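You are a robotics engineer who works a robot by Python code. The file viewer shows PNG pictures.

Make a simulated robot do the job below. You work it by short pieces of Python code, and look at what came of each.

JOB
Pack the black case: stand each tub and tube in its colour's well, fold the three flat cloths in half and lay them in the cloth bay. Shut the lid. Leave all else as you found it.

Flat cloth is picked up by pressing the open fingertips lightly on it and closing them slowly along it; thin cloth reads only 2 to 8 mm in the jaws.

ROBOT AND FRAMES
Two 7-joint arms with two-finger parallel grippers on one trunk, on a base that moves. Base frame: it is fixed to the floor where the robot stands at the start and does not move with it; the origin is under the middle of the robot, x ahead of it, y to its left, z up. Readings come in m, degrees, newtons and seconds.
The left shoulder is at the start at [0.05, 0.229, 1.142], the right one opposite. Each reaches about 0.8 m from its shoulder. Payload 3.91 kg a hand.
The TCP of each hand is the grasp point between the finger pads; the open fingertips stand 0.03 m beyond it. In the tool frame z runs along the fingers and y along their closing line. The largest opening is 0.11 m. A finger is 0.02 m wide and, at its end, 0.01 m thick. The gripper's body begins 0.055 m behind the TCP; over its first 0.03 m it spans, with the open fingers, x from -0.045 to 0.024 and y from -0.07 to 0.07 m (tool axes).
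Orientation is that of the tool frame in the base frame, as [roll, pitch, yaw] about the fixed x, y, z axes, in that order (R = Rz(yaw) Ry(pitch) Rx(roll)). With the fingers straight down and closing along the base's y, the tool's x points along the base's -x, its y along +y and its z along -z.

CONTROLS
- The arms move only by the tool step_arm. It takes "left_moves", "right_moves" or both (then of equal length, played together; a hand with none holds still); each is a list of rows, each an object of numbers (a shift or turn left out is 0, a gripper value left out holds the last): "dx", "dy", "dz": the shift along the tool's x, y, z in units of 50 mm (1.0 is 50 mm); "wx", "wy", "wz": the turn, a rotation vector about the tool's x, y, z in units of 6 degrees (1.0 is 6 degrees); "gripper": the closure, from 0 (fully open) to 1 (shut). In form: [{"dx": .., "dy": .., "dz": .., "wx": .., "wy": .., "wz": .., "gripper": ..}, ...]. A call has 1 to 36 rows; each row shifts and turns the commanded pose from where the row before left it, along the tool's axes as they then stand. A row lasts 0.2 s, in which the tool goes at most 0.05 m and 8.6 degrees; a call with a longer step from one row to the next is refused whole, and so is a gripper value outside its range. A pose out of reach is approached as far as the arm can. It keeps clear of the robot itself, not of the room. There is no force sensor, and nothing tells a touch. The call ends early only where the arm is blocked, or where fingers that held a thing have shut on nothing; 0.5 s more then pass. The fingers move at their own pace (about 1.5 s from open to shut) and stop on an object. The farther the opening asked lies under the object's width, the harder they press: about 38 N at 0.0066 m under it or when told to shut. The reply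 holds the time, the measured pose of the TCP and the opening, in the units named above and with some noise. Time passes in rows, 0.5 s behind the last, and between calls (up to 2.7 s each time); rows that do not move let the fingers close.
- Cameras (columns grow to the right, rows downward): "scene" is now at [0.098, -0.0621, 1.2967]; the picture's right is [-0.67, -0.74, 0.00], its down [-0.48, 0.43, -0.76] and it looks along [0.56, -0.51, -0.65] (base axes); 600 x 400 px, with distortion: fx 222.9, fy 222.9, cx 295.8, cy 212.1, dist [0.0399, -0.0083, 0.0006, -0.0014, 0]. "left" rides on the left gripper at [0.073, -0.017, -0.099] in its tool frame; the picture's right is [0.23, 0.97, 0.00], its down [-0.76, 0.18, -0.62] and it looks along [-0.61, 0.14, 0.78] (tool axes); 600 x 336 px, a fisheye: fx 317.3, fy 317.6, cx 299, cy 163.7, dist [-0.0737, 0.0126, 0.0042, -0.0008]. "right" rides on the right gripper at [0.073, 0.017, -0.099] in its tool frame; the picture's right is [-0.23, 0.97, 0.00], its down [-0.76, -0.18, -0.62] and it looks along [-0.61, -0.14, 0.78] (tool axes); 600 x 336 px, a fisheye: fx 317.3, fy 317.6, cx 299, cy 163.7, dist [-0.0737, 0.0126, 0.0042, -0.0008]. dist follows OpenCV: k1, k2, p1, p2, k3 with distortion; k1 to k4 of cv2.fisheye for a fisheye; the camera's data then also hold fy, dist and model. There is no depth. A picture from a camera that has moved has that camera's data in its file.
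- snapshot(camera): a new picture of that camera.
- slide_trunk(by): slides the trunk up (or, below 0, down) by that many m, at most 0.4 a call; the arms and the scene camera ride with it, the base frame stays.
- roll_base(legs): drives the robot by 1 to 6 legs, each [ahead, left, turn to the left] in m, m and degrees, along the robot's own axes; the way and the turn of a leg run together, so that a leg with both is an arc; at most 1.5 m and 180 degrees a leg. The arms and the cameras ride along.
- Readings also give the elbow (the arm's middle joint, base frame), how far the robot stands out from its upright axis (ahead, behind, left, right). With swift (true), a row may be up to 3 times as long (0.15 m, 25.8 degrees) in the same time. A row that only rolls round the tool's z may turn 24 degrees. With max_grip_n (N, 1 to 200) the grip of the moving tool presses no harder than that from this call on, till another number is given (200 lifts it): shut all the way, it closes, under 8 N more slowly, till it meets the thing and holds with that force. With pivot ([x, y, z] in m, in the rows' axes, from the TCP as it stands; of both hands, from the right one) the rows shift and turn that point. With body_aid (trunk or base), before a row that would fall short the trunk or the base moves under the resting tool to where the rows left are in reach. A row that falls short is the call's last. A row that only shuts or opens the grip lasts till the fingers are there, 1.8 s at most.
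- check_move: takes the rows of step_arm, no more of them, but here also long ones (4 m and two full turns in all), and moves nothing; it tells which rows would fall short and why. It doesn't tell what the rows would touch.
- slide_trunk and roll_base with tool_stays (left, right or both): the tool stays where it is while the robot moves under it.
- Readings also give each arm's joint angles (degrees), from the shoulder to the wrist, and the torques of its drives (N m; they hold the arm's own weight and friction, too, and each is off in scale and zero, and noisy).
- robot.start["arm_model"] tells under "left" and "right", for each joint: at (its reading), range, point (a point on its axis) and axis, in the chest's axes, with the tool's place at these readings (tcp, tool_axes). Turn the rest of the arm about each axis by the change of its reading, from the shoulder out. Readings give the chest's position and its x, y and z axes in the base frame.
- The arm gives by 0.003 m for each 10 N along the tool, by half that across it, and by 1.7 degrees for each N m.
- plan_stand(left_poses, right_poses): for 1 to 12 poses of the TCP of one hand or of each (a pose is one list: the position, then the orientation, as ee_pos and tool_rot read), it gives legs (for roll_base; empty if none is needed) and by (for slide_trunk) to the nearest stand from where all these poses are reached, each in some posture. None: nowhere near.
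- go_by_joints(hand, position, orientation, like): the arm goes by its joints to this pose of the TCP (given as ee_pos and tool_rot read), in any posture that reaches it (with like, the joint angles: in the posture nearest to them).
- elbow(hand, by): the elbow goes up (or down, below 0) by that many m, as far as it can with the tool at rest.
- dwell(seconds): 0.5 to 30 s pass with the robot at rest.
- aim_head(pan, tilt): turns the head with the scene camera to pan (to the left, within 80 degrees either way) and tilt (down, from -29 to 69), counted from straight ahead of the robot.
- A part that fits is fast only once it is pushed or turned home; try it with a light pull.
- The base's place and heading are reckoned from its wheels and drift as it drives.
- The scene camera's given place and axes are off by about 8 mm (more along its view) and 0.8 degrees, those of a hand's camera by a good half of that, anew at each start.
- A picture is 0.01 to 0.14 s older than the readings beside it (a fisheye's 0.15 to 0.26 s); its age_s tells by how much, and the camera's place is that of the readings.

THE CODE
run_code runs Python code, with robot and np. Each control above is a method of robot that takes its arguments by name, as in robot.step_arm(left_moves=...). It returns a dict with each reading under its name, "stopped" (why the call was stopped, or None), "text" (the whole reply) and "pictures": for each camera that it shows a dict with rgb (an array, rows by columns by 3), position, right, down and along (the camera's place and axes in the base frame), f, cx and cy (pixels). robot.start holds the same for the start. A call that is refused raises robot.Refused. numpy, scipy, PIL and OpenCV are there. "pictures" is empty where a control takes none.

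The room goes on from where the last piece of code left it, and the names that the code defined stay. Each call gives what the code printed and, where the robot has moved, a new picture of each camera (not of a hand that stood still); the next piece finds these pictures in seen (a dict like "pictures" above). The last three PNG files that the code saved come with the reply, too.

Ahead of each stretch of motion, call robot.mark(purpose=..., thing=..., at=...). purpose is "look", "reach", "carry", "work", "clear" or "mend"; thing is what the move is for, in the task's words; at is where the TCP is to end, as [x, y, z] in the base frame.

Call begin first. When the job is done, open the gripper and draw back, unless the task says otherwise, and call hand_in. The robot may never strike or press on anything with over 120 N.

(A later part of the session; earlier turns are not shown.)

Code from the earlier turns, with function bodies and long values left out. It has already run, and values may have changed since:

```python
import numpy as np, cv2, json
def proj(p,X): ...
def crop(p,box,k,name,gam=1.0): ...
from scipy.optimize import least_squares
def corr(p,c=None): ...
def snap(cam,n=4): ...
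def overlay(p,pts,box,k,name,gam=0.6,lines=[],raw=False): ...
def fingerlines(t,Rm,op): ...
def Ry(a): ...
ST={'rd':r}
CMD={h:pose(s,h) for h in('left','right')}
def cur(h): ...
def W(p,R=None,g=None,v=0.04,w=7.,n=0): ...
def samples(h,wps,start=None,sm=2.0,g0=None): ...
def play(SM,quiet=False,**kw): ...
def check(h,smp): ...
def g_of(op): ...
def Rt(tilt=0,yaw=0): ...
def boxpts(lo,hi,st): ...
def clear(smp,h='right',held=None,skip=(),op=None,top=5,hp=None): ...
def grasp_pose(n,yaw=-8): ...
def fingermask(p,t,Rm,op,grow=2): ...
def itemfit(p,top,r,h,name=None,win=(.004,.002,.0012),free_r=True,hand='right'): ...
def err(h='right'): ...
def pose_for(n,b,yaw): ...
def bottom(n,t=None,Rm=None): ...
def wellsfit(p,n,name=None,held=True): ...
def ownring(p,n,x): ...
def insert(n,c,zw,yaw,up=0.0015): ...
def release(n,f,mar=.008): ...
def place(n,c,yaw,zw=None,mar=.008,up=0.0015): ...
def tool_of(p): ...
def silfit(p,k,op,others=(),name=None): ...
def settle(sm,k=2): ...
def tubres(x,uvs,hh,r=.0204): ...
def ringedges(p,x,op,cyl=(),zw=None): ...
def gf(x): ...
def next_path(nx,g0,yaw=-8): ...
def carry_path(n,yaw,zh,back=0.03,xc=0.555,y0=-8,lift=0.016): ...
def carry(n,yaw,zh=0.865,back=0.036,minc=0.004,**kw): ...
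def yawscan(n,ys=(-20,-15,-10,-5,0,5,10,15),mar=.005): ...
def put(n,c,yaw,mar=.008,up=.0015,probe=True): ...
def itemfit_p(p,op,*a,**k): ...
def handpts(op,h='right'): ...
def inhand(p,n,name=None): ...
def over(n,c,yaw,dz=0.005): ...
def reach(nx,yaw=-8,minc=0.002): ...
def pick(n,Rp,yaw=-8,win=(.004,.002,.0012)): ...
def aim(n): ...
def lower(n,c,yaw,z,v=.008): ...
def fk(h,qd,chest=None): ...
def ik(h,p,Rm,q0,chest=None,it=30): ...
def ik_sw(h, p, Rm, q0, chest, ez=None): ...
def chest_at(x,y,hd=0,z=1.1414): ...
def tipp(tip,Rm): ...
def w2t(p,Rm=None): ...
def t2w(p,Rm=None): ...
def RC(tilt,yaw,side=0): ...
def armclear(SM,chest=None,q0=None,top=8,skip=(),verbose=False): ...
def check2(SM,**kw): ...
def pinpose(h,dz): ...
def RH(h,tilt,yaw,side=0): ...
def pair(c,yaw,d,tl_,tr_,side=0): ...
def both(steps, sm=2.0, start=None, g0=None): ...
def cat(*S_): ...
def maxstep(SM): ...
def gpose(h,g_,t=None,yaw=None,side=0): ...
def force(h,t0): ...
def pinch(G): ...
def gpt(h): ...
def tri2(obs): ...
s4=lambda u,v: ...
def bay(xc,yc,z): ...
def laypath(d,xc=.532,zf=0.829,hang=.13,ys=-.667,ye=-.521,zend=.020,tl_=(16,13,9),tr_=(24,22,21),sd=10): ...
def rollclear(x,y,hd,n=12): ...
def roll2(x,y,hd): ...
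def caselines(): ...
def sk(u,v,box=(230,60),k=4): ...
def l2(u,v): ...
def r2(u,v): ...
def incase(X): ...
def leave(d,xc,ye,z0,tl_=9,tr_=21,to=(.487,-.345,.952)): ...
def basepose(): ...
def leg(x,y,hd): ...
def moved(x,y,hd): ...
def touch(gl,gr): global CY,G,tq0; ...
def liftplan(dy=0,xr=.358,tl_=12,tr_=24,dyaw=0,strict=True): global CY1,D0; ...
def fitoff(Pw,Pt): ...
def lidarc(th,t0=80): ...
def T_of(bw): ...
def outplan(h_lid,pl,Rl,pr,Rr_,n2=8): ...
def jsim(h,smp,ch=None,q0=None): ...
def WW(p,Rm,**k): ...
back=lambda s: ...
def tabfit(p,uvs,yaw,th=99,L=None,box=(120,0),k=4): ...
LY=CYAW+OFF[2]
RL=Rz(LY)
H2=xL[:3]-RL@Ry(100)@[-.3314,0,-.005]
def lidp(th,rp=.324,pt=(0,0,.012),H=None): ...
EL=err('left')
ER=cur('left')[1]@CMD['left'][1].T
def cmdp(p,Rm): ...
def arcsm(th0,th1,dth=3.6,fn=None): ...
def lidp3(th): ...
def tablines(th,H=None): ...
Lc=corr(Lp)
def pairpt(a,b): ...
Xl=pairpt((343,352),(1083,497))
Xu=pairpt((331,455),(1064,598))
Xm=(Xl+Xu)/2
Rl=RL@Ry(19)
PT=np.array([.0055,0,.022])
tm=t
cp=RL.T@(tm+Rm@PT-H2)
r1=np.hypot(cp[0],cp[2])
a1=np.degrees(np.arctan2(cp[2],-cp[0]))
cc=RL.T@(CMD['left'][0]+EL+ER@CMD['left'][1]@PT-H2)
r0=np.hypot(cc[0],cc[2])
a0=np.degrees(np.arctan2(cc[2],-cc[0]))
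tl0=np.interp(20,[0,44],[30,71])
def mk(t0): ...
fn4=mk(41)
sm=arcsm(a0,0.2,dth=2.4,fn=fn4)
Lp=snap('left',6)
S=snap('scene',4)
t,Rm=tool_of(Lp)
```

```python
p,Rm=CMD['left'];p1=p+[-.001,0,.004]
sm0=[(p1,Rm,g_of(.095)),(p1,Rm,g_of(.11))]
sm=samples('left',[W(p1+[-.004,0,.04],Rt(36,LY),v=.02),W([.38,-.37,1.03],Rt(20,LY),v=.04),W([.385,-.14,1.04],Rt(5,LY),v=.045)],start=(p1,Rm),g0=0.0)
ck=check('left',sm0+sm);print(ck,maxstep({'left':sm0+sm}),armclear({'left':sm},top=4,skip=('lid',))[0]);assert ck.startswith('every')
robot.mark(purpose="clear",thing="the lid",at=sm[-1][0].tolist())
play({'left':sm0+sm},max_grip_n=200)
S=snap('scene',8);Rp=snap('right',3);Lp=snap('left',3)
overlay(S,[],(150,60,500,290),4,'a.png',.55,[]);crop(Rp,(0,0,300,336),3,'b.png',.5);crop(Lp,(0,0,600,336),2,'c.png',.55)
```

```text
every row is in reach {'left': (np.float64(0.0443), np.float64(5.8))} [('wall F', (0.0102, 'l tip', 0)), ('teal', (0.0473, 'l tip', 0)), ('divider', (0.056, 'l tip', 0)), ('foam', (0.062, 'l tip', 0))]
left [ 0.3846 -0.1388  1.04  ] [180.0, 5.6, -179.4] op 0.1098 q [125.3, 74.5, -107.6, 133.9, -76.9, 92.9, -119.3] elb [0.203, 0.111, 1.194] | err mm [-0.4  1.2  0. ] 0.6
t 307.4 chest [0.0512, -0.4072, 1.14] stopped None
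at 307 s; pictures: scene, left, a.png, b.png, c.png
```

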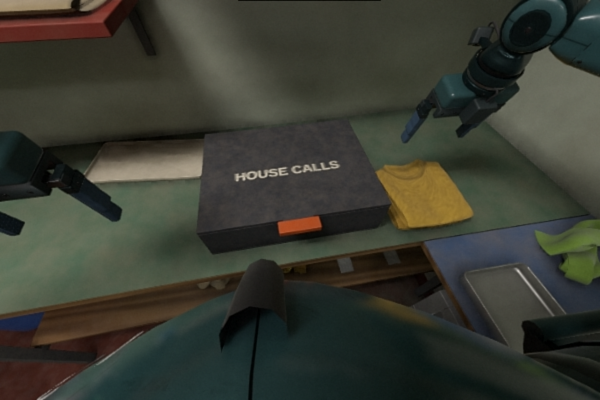

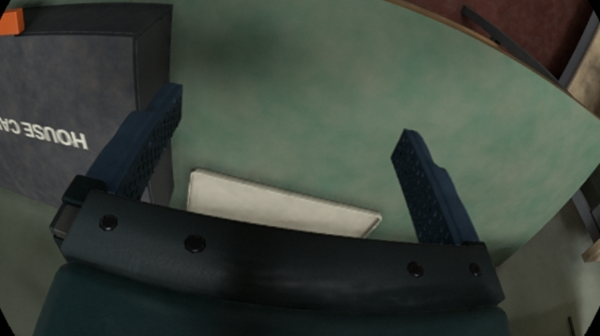

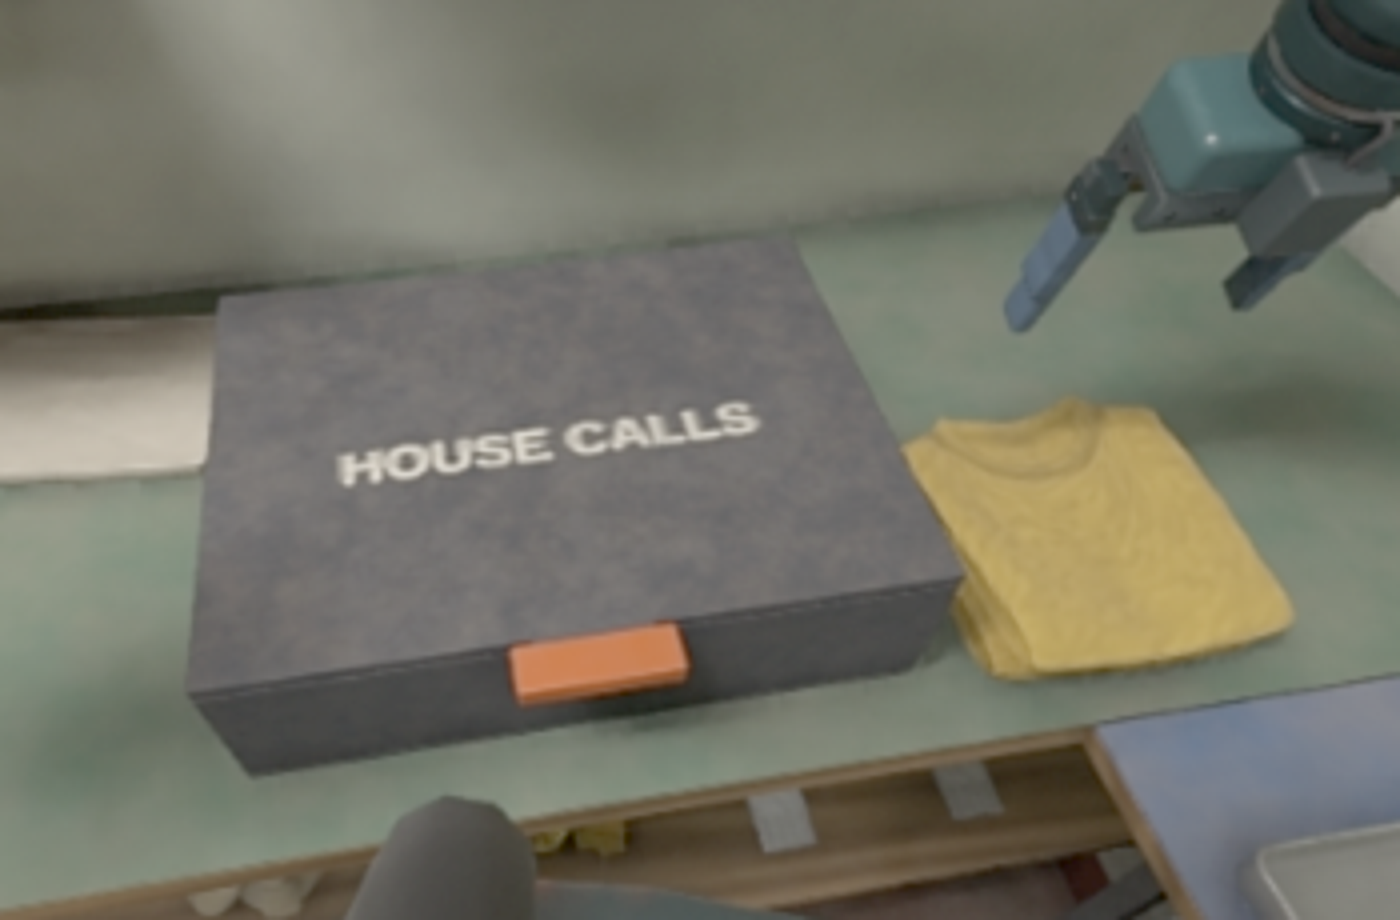

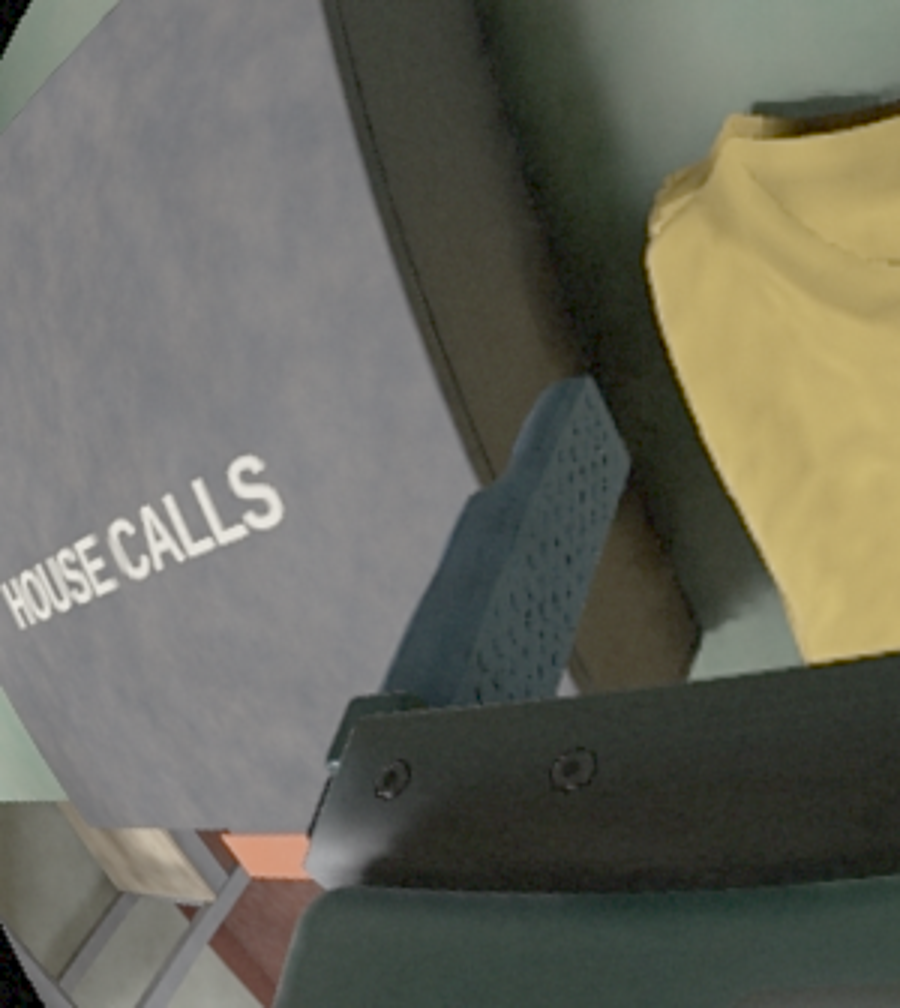

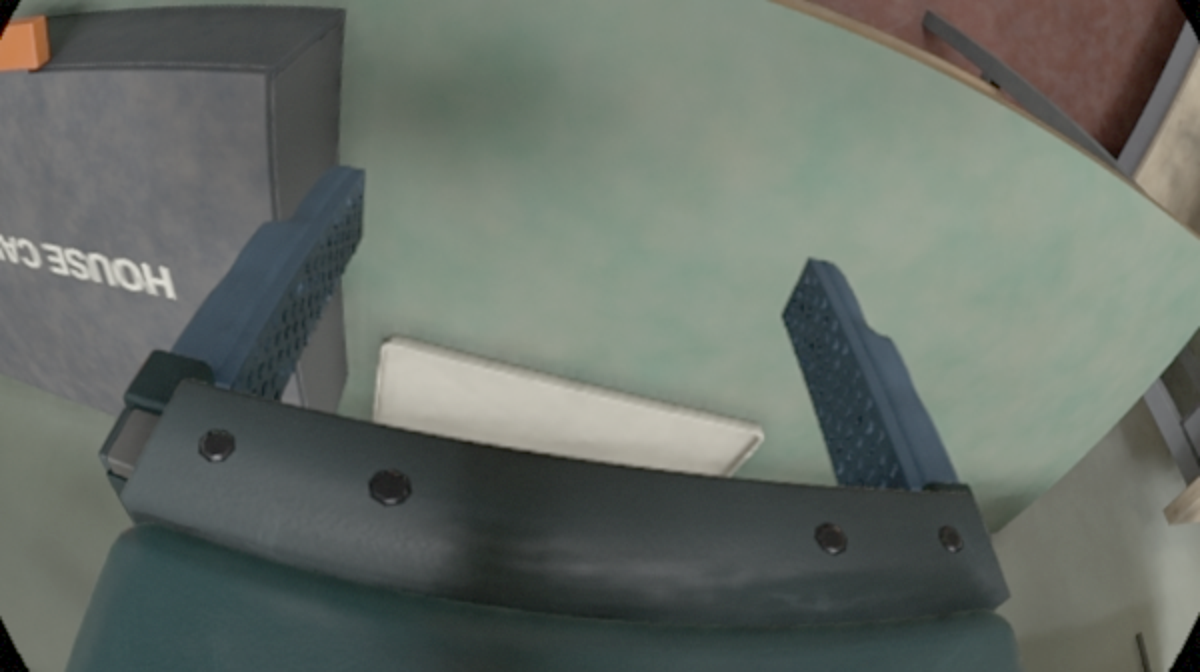

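Request:
hand_in()

```text
Handed in.
```

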